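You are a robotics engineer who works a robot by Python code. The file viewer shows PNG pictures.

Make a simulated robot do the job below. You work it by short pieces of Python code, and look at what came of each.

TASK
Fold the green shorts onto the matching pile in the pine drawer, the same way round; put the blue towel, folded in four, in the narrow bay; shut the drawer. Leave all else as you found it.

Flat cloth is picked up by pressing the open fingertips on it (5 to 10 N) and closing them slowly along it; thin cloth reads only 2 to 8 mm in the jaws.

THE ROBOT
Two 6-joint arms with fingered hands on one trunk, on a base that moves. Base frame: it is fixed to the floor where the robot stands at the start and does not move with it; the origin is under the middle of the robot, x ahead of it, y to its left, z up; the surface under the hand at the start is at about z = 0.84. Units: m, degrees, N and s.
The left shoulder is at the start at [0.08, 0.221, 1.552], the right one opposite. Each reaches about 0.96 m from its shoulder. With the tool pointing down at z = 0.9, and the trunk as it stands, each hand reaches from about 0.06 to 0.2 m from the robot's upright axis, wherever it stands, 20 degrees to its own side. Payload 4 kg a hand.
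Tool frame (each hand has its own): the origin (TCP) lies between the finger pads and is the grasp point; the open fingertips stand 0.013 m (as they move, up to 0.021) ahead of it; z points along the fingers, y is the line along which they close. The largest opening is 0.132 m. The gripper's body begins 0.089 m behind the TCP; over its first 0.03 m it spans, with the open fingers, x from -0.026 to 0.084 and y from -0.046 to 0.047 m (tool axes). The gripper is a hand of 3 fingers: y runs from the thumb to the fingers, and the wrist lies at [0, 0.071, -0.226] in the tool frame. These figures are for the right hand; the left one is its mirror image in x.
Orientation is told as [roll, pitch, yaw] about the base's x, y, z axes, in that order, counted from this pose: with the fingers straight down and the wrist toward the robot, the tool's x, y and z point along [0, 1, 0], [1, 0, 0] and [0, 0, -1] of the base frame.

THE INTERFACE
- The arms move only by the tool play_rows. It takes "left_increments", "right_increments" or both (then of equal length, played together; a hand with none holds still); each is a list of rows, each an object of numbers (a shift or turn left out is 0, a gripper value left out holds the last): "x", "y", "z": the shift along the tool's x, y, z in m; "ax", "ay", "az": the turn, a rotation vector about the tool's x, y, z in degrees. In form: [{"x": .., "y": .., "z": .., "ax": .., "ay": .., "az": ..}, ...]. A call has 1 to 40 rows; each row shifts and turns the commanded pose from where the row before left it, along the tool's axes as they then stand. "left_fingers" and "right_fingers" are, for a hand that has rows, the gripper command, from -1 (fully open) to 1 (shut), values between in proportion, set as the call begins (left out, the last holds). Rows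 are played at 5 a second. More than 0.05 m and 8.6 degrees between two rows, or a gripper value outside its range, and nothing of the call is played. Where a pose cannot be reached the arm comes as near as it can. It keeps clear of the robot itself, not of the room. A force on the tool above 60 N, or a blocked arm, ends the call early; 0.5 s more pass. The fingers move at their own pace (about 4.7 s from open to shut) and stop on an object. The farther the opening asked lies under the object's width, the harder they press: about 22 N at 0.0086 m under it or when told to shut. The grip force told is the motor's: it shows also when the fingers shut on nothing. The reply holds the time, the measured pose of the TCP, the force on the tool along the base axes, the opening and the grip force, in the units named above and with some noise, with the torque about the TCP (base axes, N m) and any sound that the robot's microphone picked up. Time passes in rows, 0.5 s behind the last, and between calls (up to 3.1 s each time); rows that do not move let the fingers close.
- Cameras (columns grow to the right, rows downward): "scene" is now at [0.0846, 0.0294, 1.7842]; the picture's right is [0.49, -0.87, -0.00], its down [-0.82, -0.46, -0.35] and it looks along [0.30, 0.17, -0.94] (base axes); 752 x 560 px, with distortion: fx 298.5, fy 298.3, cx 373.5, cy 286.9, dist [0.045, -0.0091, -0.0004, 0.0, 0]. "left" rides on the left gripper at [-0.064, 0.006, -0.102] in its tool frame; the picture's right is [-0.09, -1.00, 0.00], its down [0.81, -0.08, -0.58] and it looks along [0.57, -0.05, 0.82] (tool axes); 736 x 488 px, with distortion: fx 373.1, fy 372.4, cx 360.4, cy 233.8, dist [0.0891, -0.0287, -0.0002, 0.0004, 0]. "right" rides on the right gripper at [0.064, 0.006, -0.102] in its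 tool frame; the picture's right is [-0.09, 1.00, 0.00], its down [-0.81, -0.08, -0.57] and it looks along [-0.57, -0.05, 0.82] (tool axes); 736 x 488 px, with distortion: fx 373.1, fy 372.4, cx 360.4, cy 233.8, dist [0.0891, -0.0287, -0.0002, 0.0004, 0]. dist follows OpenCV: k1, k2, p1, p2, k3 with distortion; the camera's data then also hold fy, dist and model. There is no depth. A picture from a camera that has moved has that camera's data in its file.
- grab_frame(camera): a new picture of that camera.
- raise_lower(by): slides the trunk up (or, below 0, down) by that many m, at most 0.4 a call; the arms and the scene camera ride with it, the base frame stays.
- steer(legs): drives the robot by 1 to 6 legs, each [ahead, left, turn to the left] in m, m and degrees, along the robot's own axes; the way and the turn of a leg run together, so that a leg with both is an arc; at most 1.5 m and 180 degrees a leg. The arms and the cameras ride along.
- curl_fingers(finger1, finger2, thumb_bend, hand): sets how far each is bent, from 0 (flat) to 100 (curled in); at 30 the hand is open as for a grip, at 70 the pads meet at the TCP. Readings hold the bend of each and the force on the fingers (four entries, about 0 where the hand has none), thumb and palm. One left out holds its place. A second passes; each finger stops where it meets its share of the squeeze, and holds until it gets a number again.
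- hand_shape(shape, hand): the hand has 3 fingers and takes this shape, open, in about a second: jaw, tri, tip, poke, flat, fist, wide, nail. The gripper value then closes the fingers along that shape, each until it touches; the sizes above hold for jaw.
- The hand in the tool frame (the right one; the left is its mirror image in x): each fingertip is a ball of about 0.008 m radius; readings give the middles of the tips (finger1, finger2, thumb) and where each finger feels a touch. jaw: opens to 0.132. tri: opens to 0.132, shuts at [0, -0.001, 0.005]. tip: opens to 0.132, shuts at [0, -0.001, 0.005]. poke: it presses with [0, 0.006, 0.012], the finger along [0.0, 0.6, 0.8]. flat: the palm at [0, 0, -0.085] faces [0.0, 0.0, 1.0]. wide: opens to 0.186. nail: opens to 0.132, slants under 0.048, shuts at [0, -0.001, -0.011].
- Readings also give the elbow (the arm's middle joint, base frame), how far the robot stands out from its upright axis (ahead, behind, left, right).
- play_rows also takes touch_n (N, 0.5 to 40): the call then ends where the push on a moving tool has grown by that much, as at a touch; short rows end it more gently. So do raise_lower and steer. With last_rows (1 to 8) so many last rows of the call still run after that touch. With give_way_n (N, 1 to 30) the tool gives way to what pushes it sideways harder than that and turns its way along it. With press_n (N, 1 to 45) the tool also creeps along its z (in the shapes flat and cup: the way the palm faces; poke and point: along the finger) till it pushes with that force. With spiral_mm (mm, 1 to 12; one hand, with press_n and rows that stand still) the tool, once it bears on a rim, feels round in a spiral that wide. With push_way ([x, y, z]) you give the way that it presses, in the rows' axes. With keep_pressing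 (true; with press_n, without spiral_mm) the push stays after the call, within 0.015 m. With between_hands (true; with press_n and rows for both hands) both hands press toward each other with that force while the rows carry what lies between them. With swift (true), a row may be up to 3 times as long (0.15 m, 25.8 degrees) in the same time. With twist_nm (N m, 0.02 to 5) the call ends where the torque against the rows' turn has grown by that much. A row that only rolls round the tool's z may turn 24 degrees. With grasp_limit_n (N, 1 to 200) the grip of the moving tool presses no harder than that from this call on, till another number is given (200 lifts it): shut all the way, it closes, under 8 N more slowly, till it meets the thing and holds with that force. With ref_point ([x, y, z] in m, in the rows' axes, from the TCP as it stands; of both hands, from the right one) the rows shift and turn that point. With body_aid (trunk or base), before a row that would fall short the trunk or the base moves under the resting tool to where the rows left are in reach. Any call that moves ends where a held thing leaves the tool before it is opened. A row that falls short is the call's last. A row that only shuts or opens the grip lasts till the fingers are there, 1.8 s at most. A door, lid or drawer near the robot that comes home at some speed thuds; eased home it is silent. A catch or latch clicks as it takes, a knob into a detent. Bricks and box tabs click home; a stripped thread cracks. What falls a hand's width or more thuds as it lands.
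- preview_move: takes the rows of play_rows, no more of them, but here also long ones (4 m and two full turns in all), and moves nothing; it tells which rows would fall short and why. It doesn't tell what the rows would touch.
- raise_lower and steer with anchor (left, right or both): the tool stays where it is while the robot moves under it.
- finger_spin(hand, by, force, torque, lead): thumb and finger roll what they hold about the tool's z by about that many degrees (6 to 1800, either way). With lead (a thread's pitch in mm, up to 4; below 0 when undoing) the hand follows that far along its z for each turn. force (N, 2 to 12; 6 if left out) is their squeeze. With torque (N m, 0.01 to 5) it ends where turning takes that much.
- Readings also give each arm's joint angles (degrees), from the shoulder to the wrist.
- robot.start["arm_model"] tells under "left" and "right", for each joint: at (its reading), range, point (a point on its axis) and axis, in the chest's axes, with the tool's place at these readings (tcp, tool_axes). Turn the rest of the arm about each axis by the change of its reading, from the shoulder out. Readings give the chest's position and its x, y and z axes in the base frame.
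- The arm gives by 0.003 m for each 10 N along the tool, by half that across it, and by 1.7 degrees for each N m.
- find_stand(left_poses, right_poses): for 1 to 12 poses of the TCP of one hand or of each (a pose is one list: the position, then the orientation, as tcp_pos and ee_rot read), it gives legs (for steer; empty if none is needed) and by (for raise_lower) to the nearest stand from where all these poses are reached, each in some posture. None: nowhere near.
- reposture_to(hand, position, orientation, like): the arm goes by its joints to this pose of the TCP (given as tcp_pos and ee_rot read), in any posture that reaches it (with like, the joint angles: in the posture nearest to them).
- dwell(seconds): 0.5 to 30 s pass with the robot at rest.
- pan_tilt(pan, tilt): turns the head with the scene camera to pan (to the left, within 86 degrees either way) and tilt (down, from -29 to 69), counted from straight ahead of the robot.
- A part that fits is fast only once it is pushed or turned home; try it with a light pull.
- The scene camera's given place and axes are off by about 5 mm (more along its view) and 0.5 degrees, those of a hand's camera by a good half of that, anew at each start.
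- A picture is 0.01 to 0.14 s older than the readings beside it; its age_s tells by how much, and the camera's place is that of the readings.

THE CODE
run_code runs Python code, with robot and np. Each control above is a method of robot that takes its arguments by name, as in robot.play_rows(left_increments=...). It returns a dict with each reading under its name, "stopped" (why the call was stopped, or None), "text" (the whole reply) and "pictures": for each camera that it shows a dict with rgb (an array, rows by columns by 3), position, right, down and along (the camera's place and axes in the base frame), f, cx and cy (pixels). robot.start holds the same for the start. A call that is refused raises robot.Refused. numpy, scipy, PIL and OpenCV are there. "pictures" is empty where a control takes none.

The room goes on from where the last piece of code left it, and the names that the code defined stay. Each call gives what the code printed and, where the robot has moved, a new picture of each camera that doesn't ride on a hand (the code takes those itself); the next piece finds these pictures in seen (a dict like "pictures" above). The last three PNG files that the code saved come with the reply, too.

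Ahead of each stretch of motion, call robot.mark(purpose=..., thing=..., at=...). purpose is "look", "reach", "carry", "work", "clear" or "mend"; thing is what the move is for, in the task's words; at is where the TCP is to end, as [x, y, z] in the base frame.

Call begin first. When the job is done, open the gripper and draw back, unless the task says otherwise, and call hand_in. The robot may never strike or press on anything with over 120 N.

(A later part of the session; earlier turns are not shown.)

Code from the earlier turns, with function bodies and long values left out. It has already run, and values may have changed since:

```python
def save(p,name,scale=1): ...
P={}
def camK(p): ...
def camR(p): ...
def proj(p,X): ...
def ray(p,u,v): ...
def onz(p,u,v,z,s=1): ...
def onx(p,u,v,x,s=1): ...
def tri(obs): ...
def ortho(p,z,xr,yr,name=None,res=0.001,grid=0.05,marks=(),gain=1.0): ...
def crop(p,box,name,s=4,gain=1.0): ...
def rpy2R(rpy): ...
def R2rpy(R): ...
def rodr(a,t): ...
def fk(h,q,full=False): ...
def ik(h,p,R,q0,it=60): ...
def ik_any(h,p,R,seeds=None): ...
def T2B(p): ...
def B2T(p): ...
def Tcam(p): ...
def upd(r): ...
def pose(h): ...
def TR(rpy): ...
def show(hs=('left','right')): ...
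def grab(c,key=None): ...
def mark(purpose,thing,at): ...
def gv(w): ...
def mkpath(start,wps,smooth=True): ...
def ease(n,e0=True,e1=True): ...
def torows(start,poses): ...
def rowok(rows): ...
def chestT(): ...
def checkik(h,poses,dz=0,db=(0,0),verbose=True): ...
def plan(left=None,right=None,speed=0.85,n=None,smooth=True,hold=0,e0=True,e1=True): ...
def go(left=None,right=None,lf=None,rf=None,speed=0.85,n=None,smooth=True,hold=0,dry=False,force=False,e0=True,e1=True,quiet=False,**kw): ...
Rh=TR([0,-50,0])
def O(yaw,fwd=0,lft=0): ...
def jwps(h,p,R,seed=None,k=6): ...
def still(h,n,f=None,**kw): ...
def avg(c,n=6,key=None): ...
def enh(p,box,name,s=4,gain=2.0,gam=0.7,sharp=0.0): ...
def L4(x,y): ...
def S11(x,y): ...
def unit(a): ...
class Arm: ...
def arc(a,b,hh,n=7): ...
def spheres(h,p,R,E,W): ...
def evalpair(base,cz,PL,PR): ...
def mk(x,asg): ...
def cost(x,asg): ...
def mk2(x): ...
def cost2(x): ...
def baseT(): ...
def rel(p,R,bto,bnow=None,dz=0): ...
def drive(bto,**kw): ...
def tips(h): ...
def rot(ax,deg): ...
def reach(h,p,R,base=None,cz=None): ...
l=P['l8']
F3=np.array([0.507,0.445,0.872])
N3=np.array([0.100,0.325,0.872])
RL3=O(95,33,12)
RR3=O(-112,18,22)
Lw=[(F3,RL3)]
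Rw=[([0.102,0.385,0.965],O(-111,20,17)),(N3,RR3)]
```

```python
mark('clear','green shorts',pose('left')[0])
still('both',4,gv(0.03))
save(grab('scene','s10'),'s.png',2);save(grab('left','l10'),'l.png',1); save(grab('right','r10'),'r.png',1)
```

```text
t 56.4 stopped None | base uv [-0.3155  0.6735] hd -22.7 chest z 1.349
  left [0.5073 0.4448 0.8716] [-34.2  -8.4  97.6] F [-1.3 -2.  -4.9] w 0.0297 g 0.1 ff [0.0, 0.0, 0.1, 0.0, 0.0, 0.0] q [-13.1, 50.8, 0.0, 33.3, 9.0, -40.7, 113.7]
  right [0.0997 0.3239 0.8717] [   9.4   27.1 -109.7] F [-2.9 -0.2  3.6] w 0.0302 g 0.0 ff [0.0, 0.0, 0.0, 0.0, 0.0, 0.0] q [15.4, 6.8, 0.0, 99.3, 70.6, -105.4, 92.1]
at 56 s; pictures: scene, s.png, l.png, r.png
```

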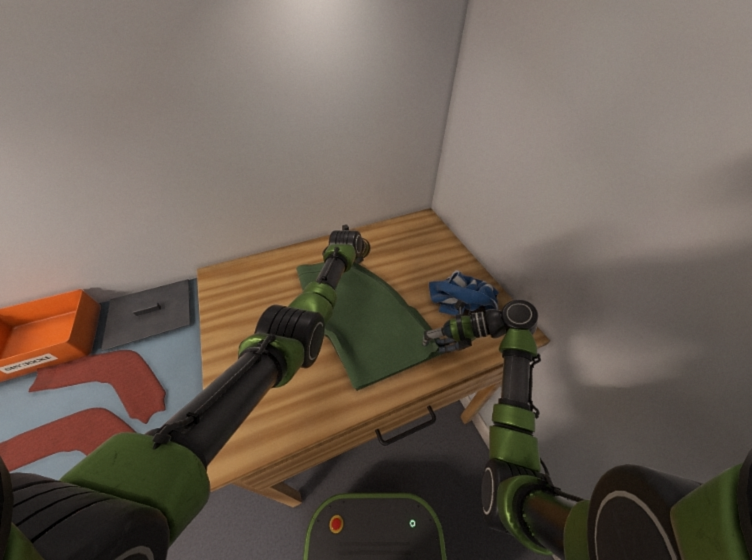

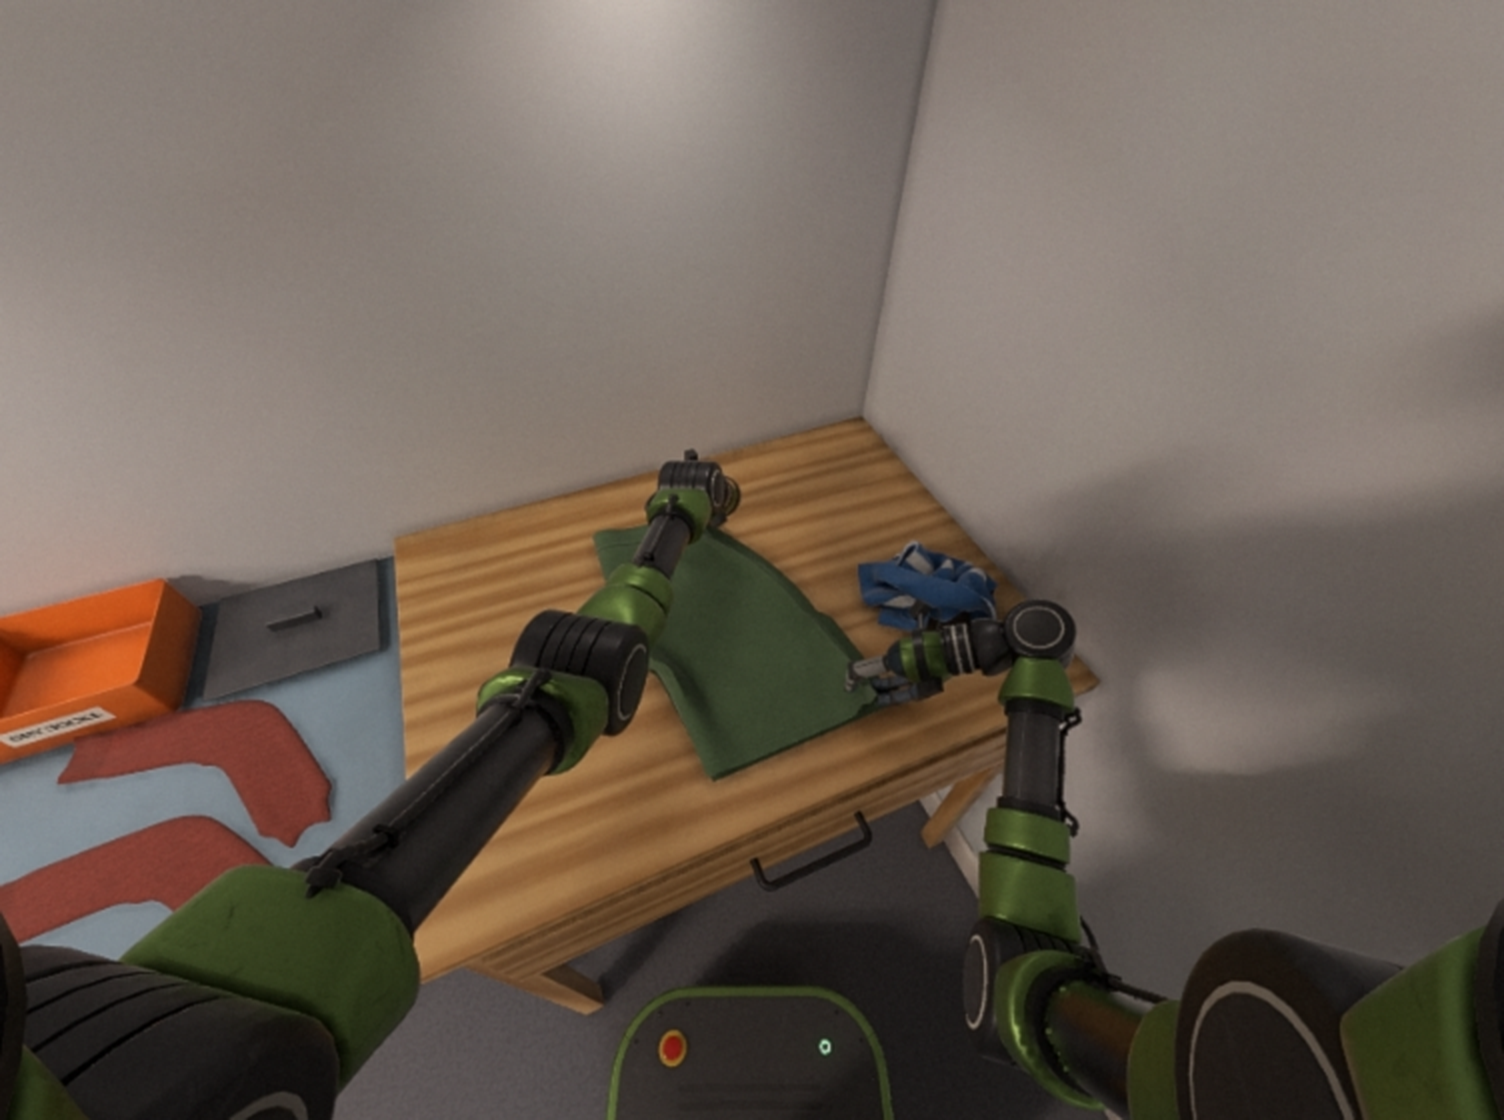

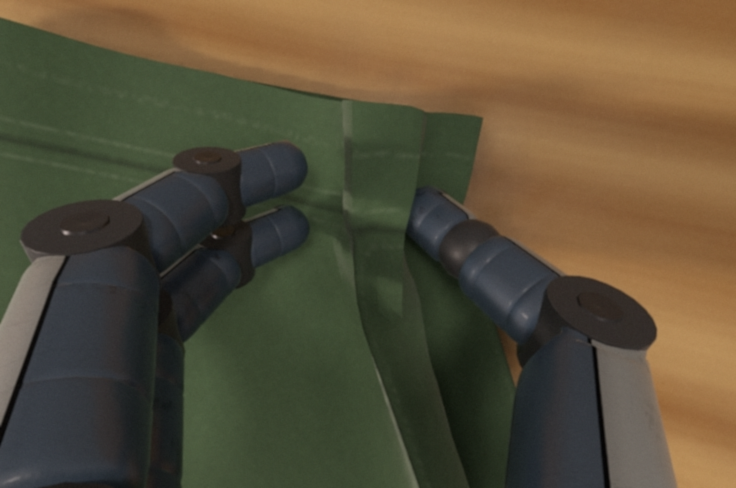

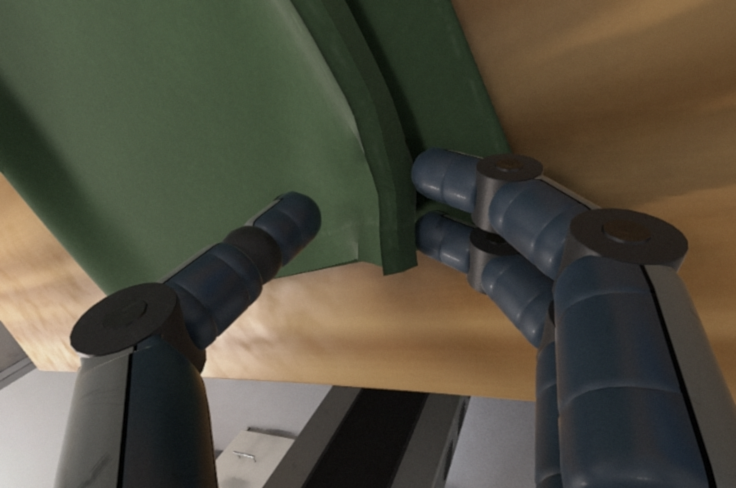

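```python
BB=np.array([-0.72,0.56,0.0])
pl_,Rl_=pose('left'); pr_,Rr_=pose('right')
Lt=rel([-0.02,0.70,1.0],O(145,12),BB); Rt=rel([-0.17,0.465,0.97],O(0,50),BB)
print(Lt[0],Rt[0])
Lw=[(pl_+[-0.002,-0.03,0.004],Rl_),(pl_+[-0.02,-0.04,0.05],Rl_),Lt]
Rw=[(pr_+[0,-0.03,0.004],Rr_),(pr_+[0,-0.035,0.055],O(-108,22,20)),([0.13,0.33,0.96],O(-70,40,5)),Rt]
rows,poses=plan(Lw,Rw,speed=0.7); print(evalpair(baseT(),1.35,poses['left'],poses['right']))
go(left=Lw,right=Rw,speed=0.7,dry=True)
for h_ in [0.0,0.2,0.3,0.4,0.42]: print(h_,reach('right',[-0.037-h_,0.465,0.738],O(0,50),BB))
```

```text
[0.3843 0.5325 1.    ] [0.1552 0.3736 0.97  ]
None
  ik left bad [(1, 0.002), (2, 0.006), (4, 1.269), (5, 1.049), (6, 0.719), (7, 0.728), (8, 0.739), (9, 0.747), (10, 0.752), (11, 0.758), (12, 0.765), (13, 0.772), (14, 0.779), (15, 0.786), (16, 0.793), (17, 0.8), (18, 0.824), (19, 0.842), (20, 0.854), (21, 0.859)] min [-27.  46.   0.   2.   5. -36. 112.] max [ -0. 107.   0.  74. 164. 115. 172.] min v of joints 0.30
  ik right bad [(6, 0.006), (7, 0.009), (8, 0.01), (9, 0.01), (10, 0.009), (11, 0.017), (12, 0.027), (13, 0.035), (14, 0.042), (15, 0.048), (16, 0.051), (17, 0.051), (18, 0.049), (19, 0.044), (20, 0.038), (21, 0.035)] min [ -20.    6.    0.   96.   -4. -115.   18.] max [  19.   11.    0.  124.   73. -107.   93.] min v of joints 0.15
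rows 22
left hand would fall short: row 3 (row 3: the arm is stretched; short by 0.007 m and 0.0 degrees; another posture of the arm reaches the last pose; with body_aid the robot looks for a place from which the rows are in reach)
right hand would fall short: row 7, 12, 13, 14, 15, 16, 17, 18, 19, 20 (row 7: joint 5 at its end (1 is at the shoulder); short by 0.004 m and 3.0 degrees; the last pose is in reach with the trunk moved by 0.05 m; with body_aid the robot looks for a place from which the rows are in reach)
left fingertips at the last pose, as now bent (base frame): [[0.607, 0.295, 0.993], [0.591, 0.278, 0.989], [0.63, 0.253, 1.001]]
right fingertips at the last pose, as now bent (base frame): [[0.441, 0.079, 0.985], [0.436, 0.055, 0.985], [0.408, 0.073, 0.949]]
0.0 (0.643, 40)
0.2 (0.513, 34)
0.3 (0.466, 35)
0.4 (0.438, 30)
0.42 (0.435, 29)
at 56 s; pictures: scene
```

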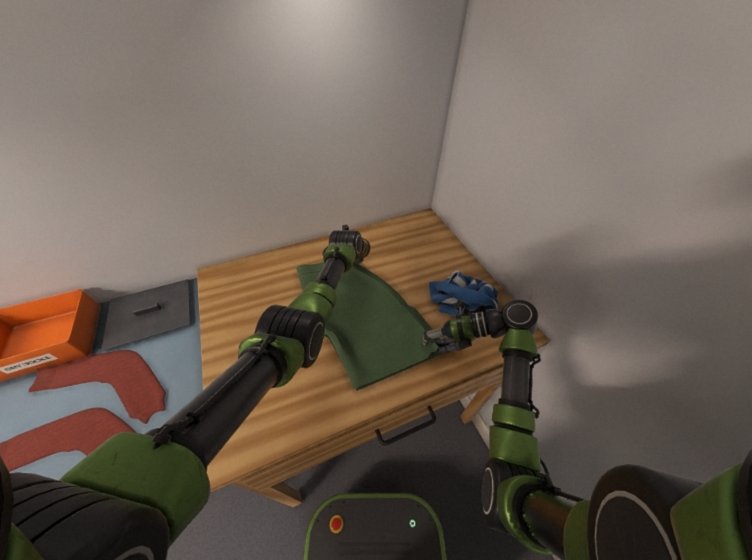

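```python
Lt=rel([-0.04,0.76,1.0],O(140,10),BB); Rt=rel([-0.17,0.40,0.96],O(-80,28),BB)
Lw=[(pl_+[-0.002,-0.028,0.004],O(95,33,2)),(pl_+[-0.025,-0.03,0.055],O(98,30,0)),Lt]
Rw=[(pr_+[0,-0.028,0.004],O(-112,19,20)),(pr_+[0.005,-0.03,0.055],O(-110,24,14)),Rt]
rows,poses=plan(Lw,Rw,speed=0.55); print(evalpair(baseT(),1.35,poses['left'],poses['right']))
mark('clear','green shorts',Lt[0])
go(left=Lw,right=Rw,speed=0.55)
save(grab('left','l11'),'l.png',1); save(grab('right','r11'),'r.png',1)
```

```text
(np.float64(8.026564702825397), np.float64(0.2429756779218256), np.float64(0.7122332289749669), np.float64(0.046552614760664524))
t 60.4 stopped None | base uv [-0.3155  0.6735] hd -22.7 chest z 1.349
  left [0.3886 0.595  1.0007] [ -6.5   7.7 116.8] F [-1.7 -1.4 -7.6] w 0.0297 g 0.0 ff [0.0, 0.0, 0.1, 0.1, 0.1, 0.0] q [2.1, 28.3, 0.0, 99.1, 26.0, -85.8, 143.3]
  right [0.1308 0.3145 0.9601] [  27.2   -4.5 -103.8] F [-2.7 -1.1  3.3] w 0.0302 g 0.1 ff [0.1, 0.0, 0.0, 0.1, 0.0, 0.0] q [2.0, 7.0, 0.0, 121.8, 41.8, -105.8, 88.6]
at 60 s; pictures: scene, l.png, r.png
```

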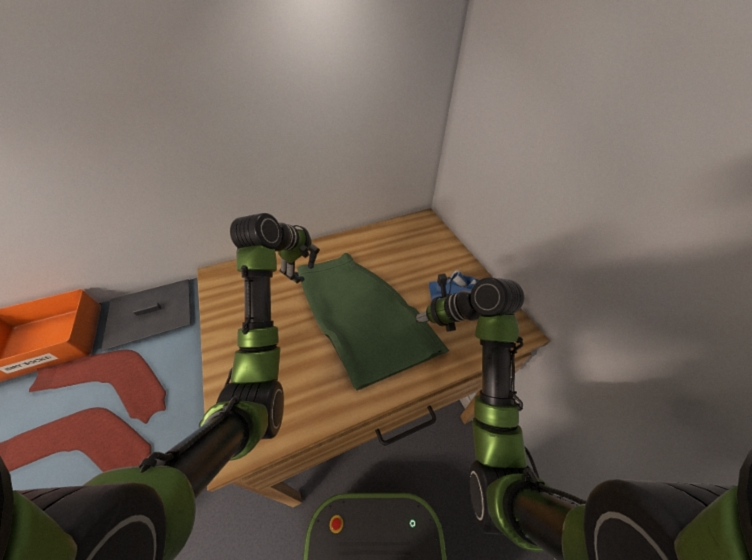

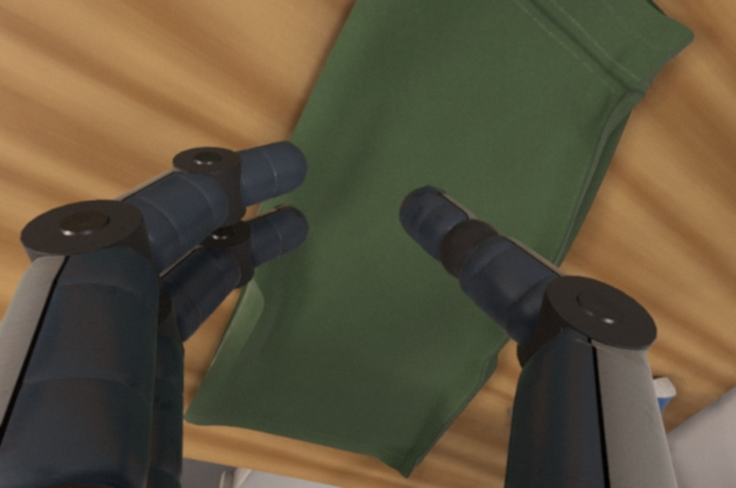

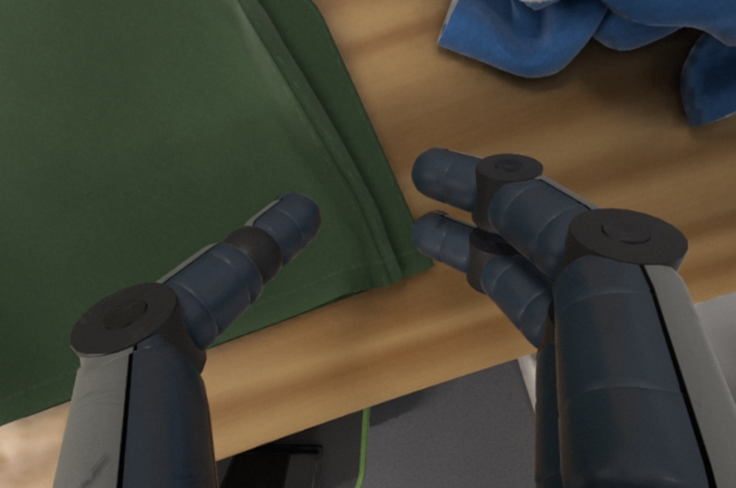

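```python
s=avg('scene',6,'s11')
ortho(s,0.85,(-0.02,0.62),(0.2,0.72),'o.png',res=0.0006,gain=1.6)
ortho(P['l11'],0.852,(-0.02,0.62),(0.2,0.72),'o2.png',res=0.0006,gain=1.5)
ortho(P['r11'],0.852,(0.0,0.36),(0.2,0.6),'o3.png',res=0.0005,gain=1.8)
```

```text
at 60 s; pictures: o.png, o2.png, o3.png
```

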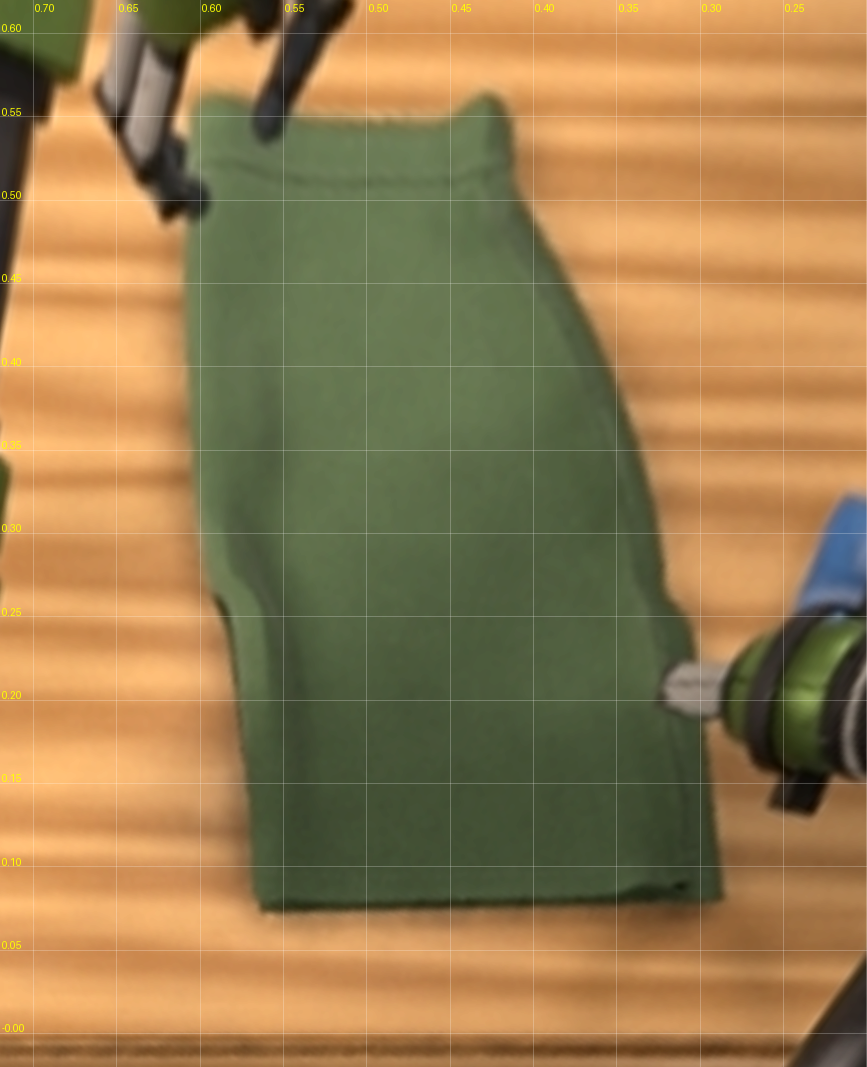

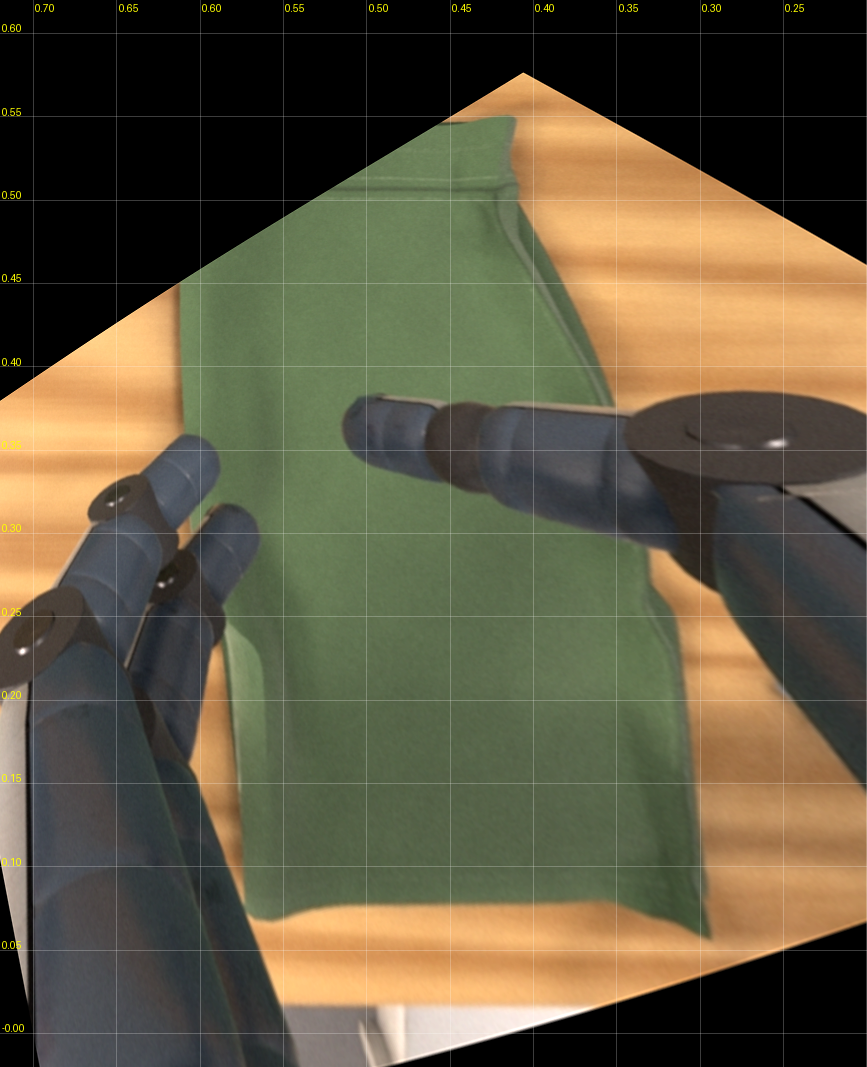

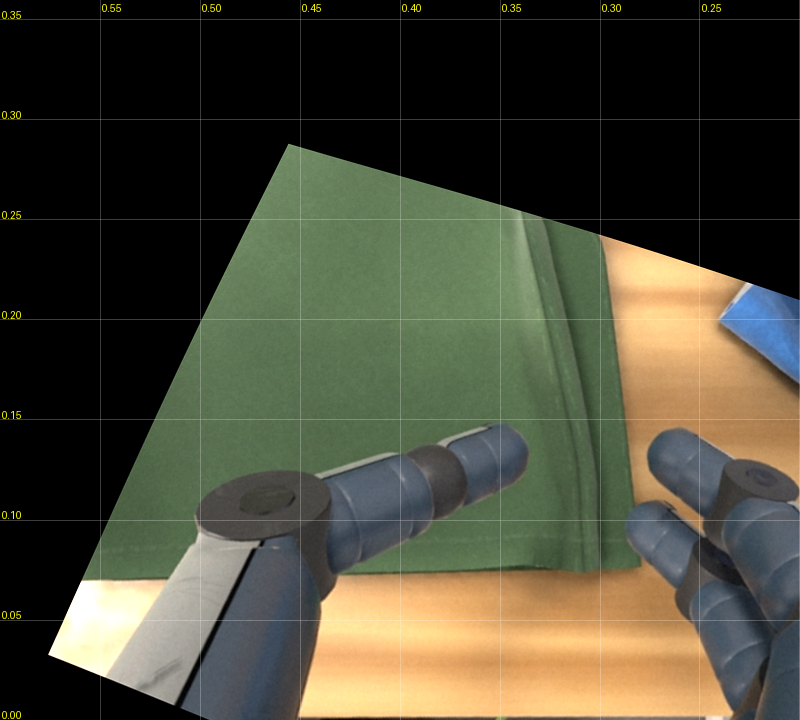

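```python
G=np.array([-0.046,0.465,0.739])+0.004*Rh[:,2]
mark('reach','pine drawer handle',G)
r=drive(BB)
pre=G-0.07*Rh[:,2]
Rw=jwps('right',pre,Rh,seed=[-10,10,0,85,-5,-80,15],k=4)
for p,R in Rw: print(p,np.round(R2rpy(R)))
go(right=Rw,dry=True)
s=avg('scene',4,'s12'); crop(s,(340,290,480,370),'c.png',8,1.6)
for v in [0.387,0.541]: print((proj(s,[-0.046,v,0.741])-[340,290])*8,(proj(s,[-0.004,v,0.741])-[340,290])*8)
```

```text
t 63.7 stopped None | base uv [-0.7152  0.566 ] hd 0.3 chest z 1.349
  left [-0.0346  0.7623  1.0002] [ -6.5   7.6 139.6] F [-1.5 -1.8 -8.3] w 0.0297 g 0.1 ff [0.0, 0.0, 0.0, 0.0, 0.0, 0.0] q [2.1, 28.3, 0.0, 99.1, 26.0, -85.8, 143.2]
  right [-0.1636  0.4037  0.9601] [ 27.5  -4.6 -81.1] F [-1.9 -1.4  3.3] w 0.0302 g 0.0 ff [0.0, 0.0, 0.0, 0.0, 0.0, 0.0] q [2.0, 6.9, 0.0, 121.9, 41.7, -105.5, 88.4]
[-0.1313  0.4071  0.9174] [ 31. -18. -72.]
[-0.1068  0.4185  0.8734] [ 29. -32. -58.]
[-0.0946  0.4383  0.8288] [ 20. -45. -35.]
[-0.0966  0.465   0.7814] [  0. -50.   0.]
  ik right bad [] min [ -16.    7.    0.   89.   -3. -105.   16.] max [  1.   7.   0. 120.  40. -86.  85.] min v of joints 0.34
rows 13
every row is in reach
right fingertips at the last pose, as now bent (base frame): [[0.171, 0.125, 0.796], [0.175, 0.102, 0.796], [0.143, 0.108, 0.761]]
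[[695.4271 276.645 ]] [[684.7821 195.0914]]
[[333.6794 274.6186]] [[332.4747 193.2721]]
at 64 s; pictures: scene, c.png
```

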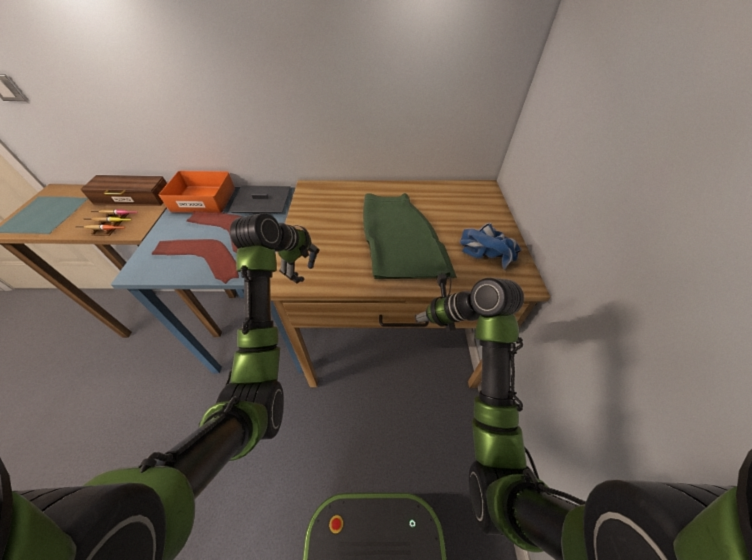

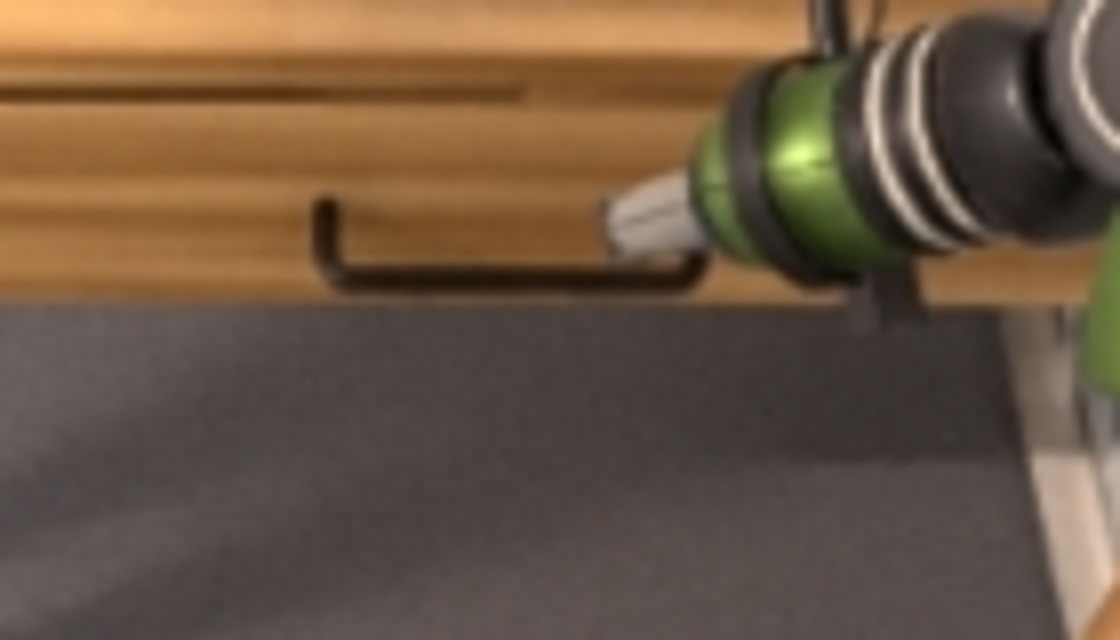

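```python
G=np.array([-0.044,0.465,0.737]); pre=G-0.06*Rh[:,2]
Rw=jwps('right',pre,Rh,seed=[-10,10,0,85,-5,-80,15],k=4)+[(G,Rh)]
r=go(right=Rw,rf=gv(0.034),speed=0.65)
if not r['stopped']:
    r=still('right',2,1.0)
    save(grab('right'),'r.png',1)
    p,R=pose('right'); tgt=p+[-0.265,0,0]
    mark('work','pine drawer',tgt+[-0.15,0,0])
    r=go(right=[(tgt,R)],speed=0.5,give_way_n=10)
if not r['stopped']:
    p,R=pose('right'); tgt=np.array([-0.46,p[1],p[2]])
    r=go(right=[(tgt,R)],n=12,touch_n=10)
save(grab('scene','s13'),'s.png',2)
```

```text
t 67.9 stopped None | base uv [-0.7152  0.566 ] hd 0.3 chest z 1.350
  right [-0.0445  0.4647  0.7373] [ -0.  -50.   -0.2] F [-0.3 -0.   0.2] w 0.034 g 0.0 ff [0.0, 0.1, 0.0, 0.0, 0.0, 0.0] q [-14.3, 15.4, 0.0, 70.8, -2.6, -76.4, 15.2]
t 69.9 stopped None | base uv [-0.7151  0.566 ] hd 0.3 chest z 1.349
  right [-0.0432  0.4648  0.7333] [  0.  -49.8  -0.2] F [ 2.6  0.1 -3.6] w 0.0 g 22.2 ff [7.9, 6.2, 0.0, 0.1, 18.5, 0.1] q [-14.3, 15.6, 0.0, 70.2, -2.6, -76.1, 15.3]
t 72.8 stopped None | base uv [-0.7152  0.566 ] hd 0.3 chest z 1.349
  right [-0.308   0.4655  0.7335] [ -0.  -50.   -0.2] F [ 3.6  4.4 -6.6] w 0.0 g 22.3 ff [0.0, 6.4, 0.1, 0.0, 20.9, 0.0] q [-31.3, -22.6, 0.0, 109.7, -5.5, -78.4, 32.5]
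t 79.2 stopped stopped in row 11 (right hand): the force on the tool changed by as much as was asked; the commanded pose now lies on the row's line, as far along as the tool got | base uv [-0.7154  0.5659] hd 0.3 chest z 1.350
  right [-0.4402  0.4649  0.7319] [  0.3 -50.3  -0.4] F [ 2.6  0.9 -1.1] w 0.0 g 21.9 ff [0.1, 0.1, 0.0, 0.1, 18.9, 0.0] q [-61.6, -36.8, 0.0, 117.0, -9.4, -75.2, 64.1]
at 79 s; pictures: scene, r.png, s.png
```

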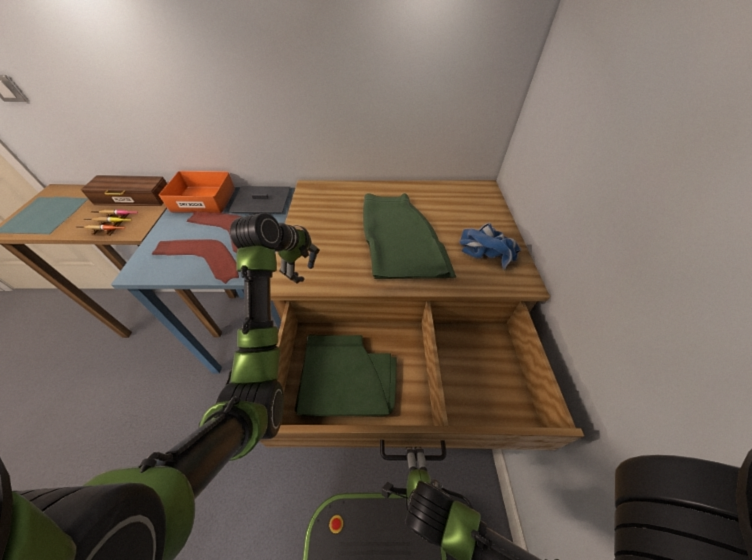

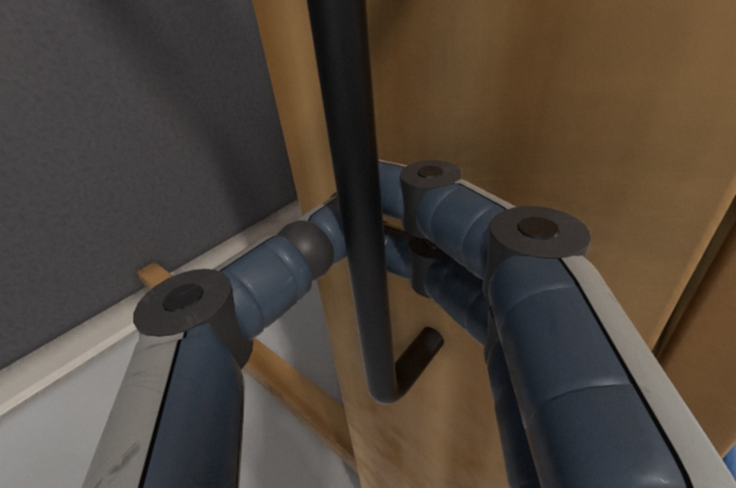

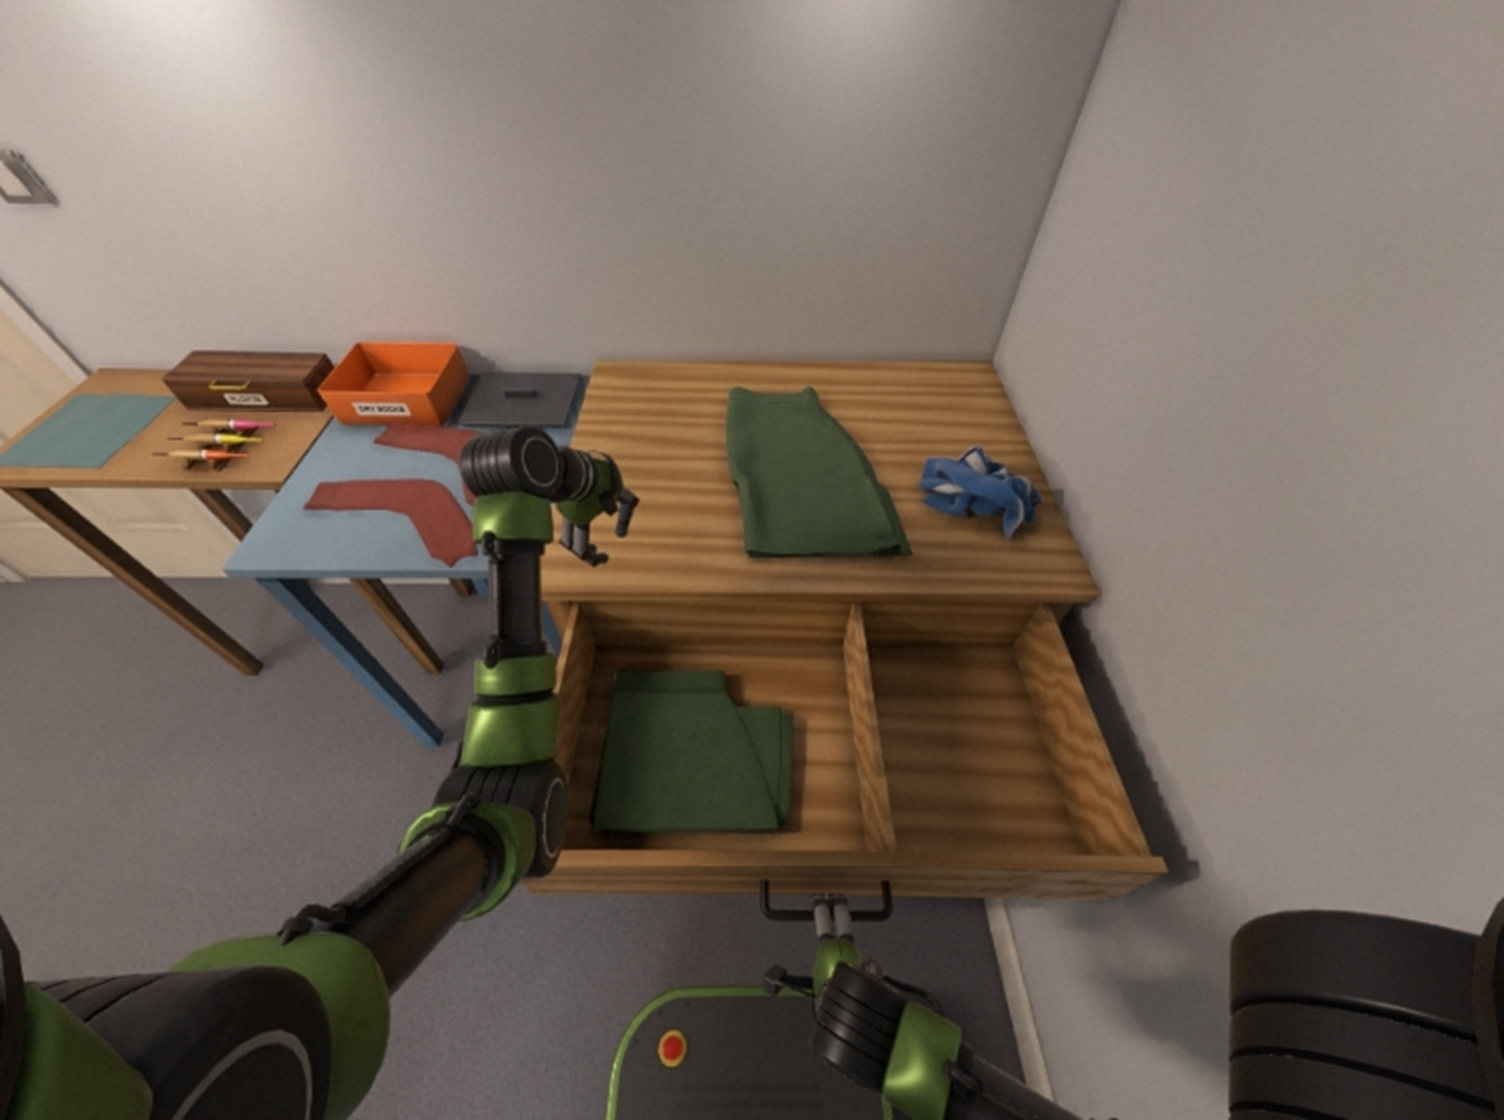

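```python
s=avg('scene',8,'s13'); l=avg('left',4,'l13')
ortho(s,0.697,(-0.45,0.15),(0.0,0.95),'o.png',res=0.0007,gain=2.2)
enh(l,(0,0,736,488),'l.png',2,1.3,0.75,0.5)
```

```text
at 79 s; pictures: o.png, l.png
```

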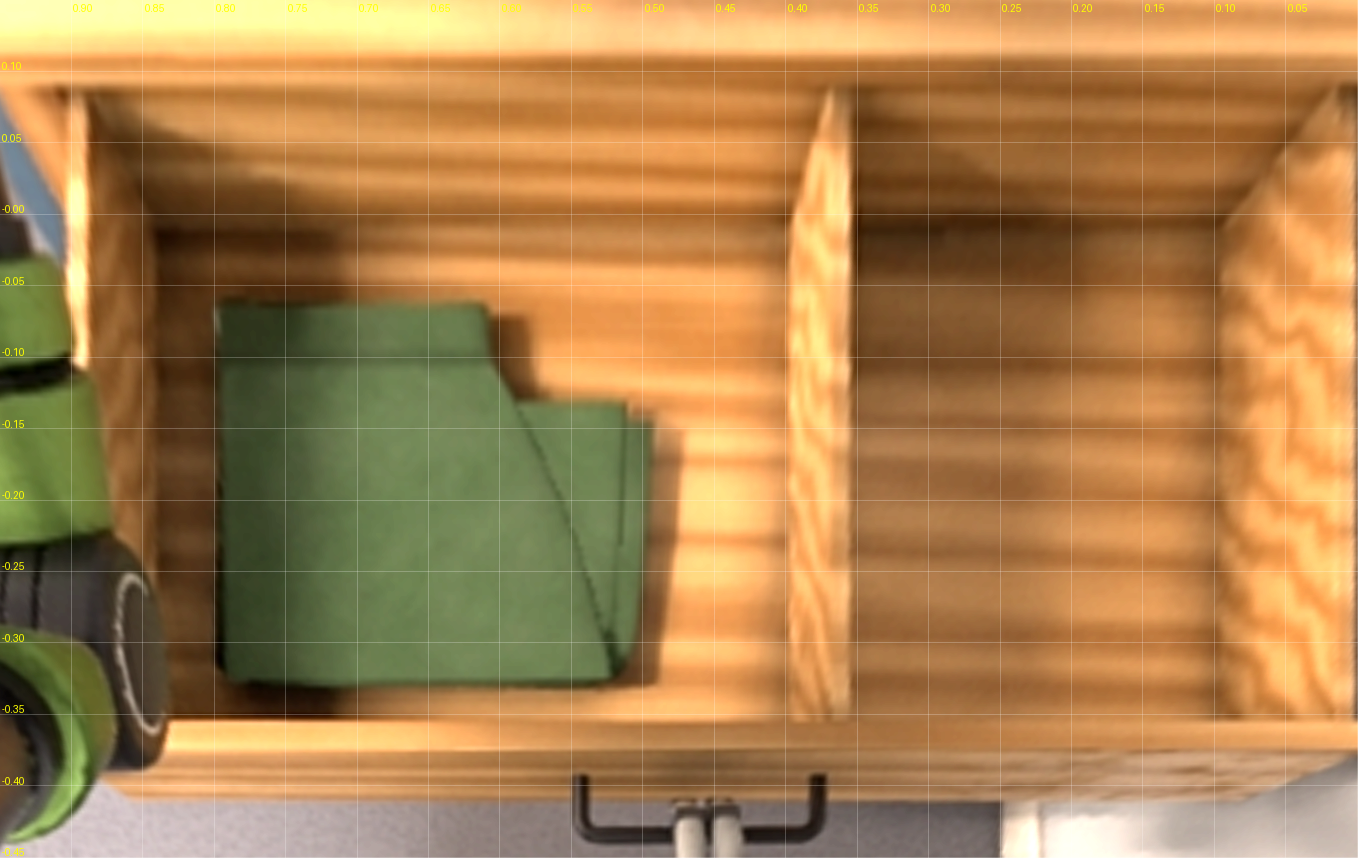

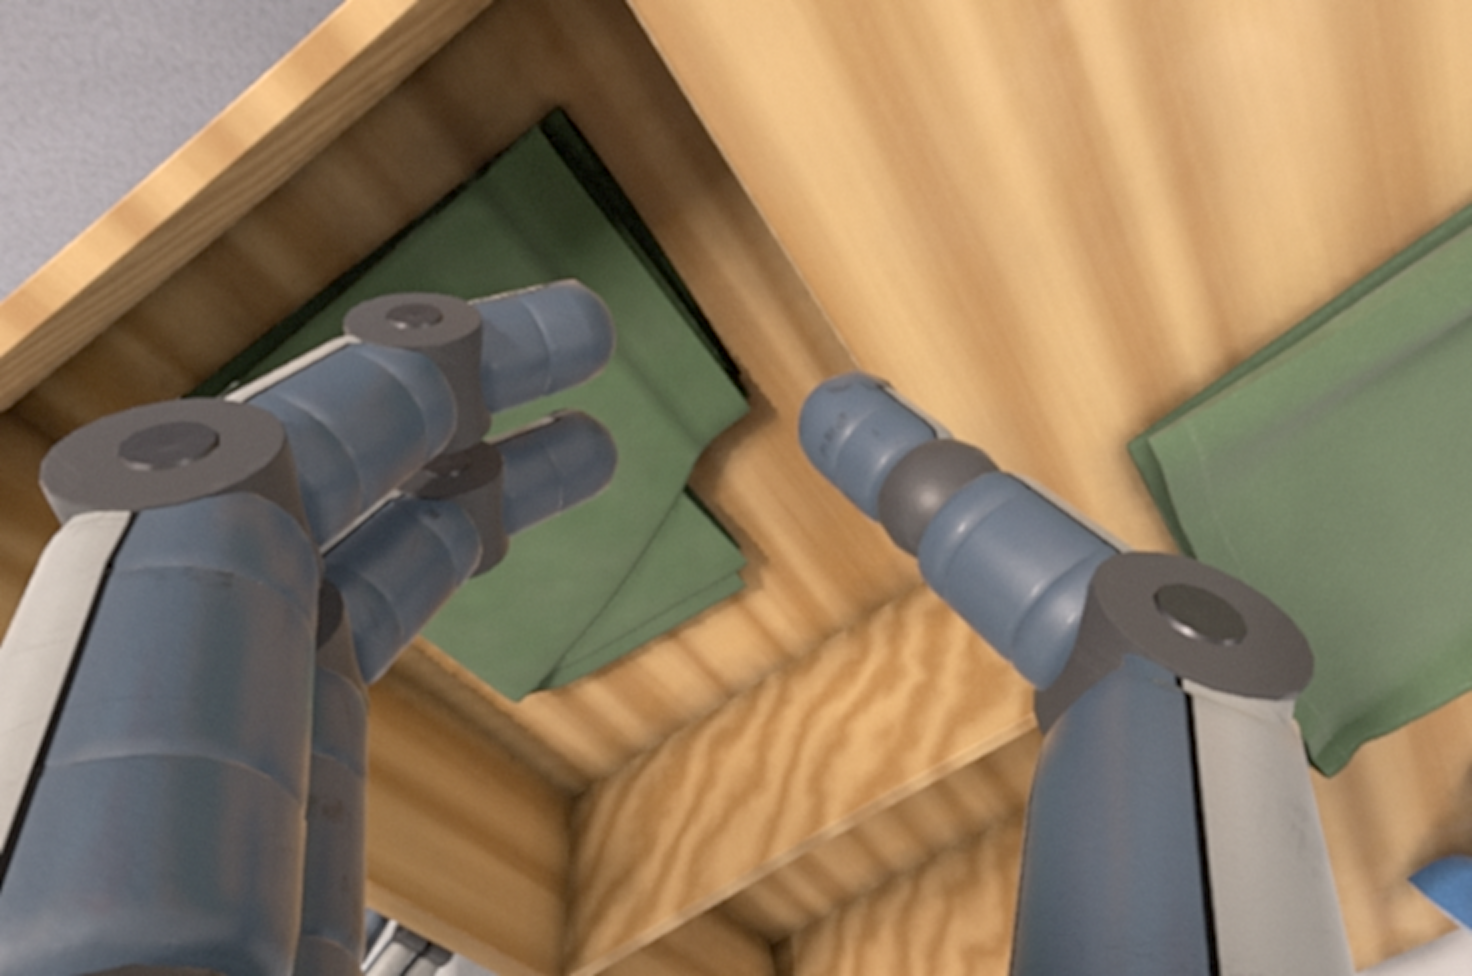

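```python
l=P['l13'];s=P['s13']
print(tri([(l,537,125,2),(s,616,672,2)]),tri([(l,748,410,2),(s,723,672,2)]),tri([(l,517,702,2),(s,779,828,2)]),tri([(l,580,795,2),(s,866,848,2)]))
BC=np.array([-0.475,0.48,0.0])
GL=np.array([0.28,0.556,0.858]); GR=np.array([0.28,0.362,0.858])
for y in [140,150,155,160]:
    print(y,reach('left',GL,O(y,3),BC),reach('right',GR,O(-y,3),BC))
BD=np.array([-0.76,0.62,0.0])
for y in [140,150,155,160]:
    print(y,[(reach('left',[u,0.757,z],O(y,0),BD),reach('right',[u,0.563,z],O(-y,0),BD)) for u,z in [(-0.06,1.0),(-0.30,0.725)]])
```

```text
(array([-0.0635,  0.8008,  0.6913]), [0.0024, 0.0024]) (array([-0.0665,  0.612 ,  0.697 ]), [0.0013, 0.0013]) (array([-0.3273,  0.5243,  0.6983]), [0.0037, 0.0037]) (array([-0.3579,  0.4077,  0.6975]), [0.0113, 0.0113])
140 (0.674, 29) (0.669, 33)
150 (0.669, 16) (0.664, 20)
155 (0.668, 10) (0.662, 14)
160 (0.667, 3) (0.661, 7)
140 [((0.581, 22), (0.592, 16)), ((0.517, 32), (0.53, 16))]
150 [((0.575, 13), (0.588, 7)), ((0.514, 19), (0.528, 2))]
155 [((0.573, 8), (0.586, 2)), ((0.513, 11), (0.527, -6))]
160 [((0.571, 4), (0.585, -3)), ((0.512, 4), (0.527, -3))]
at 79 s; pictures: none, as the robot has not moved
```

```python
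BC=np.array([-0.475,0.46,0.0]); RL0=O(150,2); RR0=O(-150,2)
Lt=rel(GL+[0,0,0.085],RL0,BC); Rt=rel(GR+[0,0,0.085],RR0,BC)
p,R=pose('right')
Rw=[(p-0.038*R[:,2],R),(p+[-0.03,0,0.085],O(-10,42)),([-0.40,0.46,0.90],O(-50,35)),([-0.2,0.46,0.94],O(-105,18)),Rt]
Lw=[Lt]
rows,poses=plan(Lw,Rw,speed=0.9); print(evalpair(baseT(),1.35,poses['left'],poses['right']))
go(left=Lw,right=Rw,speed=0.9,dry=True)
```

```text
(np.float64(1.1774420753371828), np.float64(0.09400000000000007), np.float64(0.6402945980779771), np.float64(-0.01568658954151026))
  ik left bad [] min [ -8.  29.   0.  67.  15. -85. 143.] max [  2.  42.   0.  97.  26. -69. 157.] min v of joints 0.68
  ik right bad [] min [-69. -41.   0.  66. -10. -98.  67.] max [ -8.  42.   0. 146.  34. -69. 158.] min v of joints 0.15
rows 23
every row is in reach
left fingertips at the last pose, as now bent (base frame): [[0.231, 0.354, 0.937], [0.225, 0.331, 0.936], [0.272, 0.328, 0.94]]
right fingertips at the last pose, as now bent (base frame): [[0.294, 0.135, 0.942], [0.278, 0.152, 0.942], [0.289, 0.147, 0.943]]
at 79 s; pictures: scene
```

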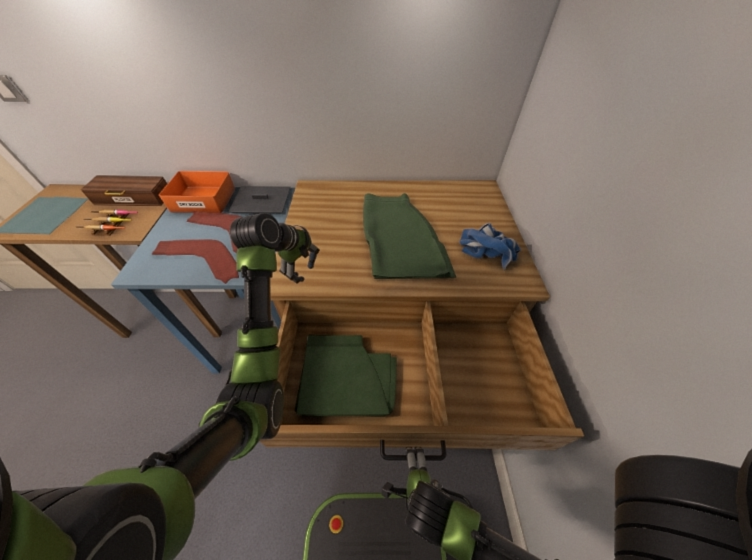

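```python
mark('clear','pine drawer handle',p+[-0.03,0,0.085])
still('right',3,gv(0.032))
p,R=pose('right')
Rw=[(p-0.038*R[:,2],R),(p+[-0.03,0,0.08],O(-10,38)),([-0.39,0.46,0.89],O(-52,28)),([-0.2,0.46,0.935],O(-105,15)),Rt]
mark('reach','green shorts',GR)
r=go(left=Lw,right=Rw,speed=0.9,lf=gv(0.055))
if not r['stopped']: r=drive(BC)
save(grab('left','l14'),'l.png',2); save(grab('right','r14'),'r.png',2)
```

```text
t 80.7 stopped None | base uv [-0.7152  0.566 ] hd 0.3 chest z 1.350
  right [-0.4416  0.4646  0.7335] [  0.3 -50.2  -0.4] F [-0.3  0.2 -0.1] w 0.0328 g 0.0 ff [0.0, 0.0, 0.0, 0.1, 0.0, 0.0] q [-62.0, -37.0, 0.0, 117.4, -9.3, -75.6, 64.4]
t 85.9 stopped None | base uv [-0.7152  0.566 ] hd 0.3 chest z 1.349
  left [0.0399 0.666  0.9432] [ -1.2   1.6 150. ] F [-1.5 -1.3 -7.6] w 0.0548 g 0.1 ff [0.0, 0.0, 0.0, 0.0, 0.1, 0.0] q [-8.4, 40.8, 0.0, 68.8, 14.3, -70.1, 157.7]
  right [0.0394 0.4719 0.9445] [   1.1    1.7 -149.7] F [-2.7 -1.8  4.2] w 0.0328 g 0.0 ff [0.0, 0.1, 0.0, 0.0, 0.0, 0.0] q [-8.4, 40.6, 0.0, 69.3, 14.2, -70.4, 158.0]
t 88.8 stopped None | base uv [-0.4751  0.4605] hd 0.3 chest z 1.350
  left [0.2821 0.5588 0.9437] [ -1.2   1.7 149.9] F [-1.5 -1.1 -7.6] w 0.0548 g 0.2 ff [0.0, 0.0, 0.0, 0.1, 0.1, 0.1] q [-8.4, 40.7, 0.0, 69.0, 14.3, -70.2, 157.7]
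  right [0.2816 0.3651 0.9445] [   1.2    1.9 -149.9] F [-2.4 -1.9  3.9] w 0.0328 g 0.0 ff [0.1, 0.0, 0.0, 0.0, 0.0, 0.0] q [-8.5, 40.4, 0.0, 69.6, 14.1, -70.3, 158.1]
at 89 s; pictures: scene, l.png, r.png
```

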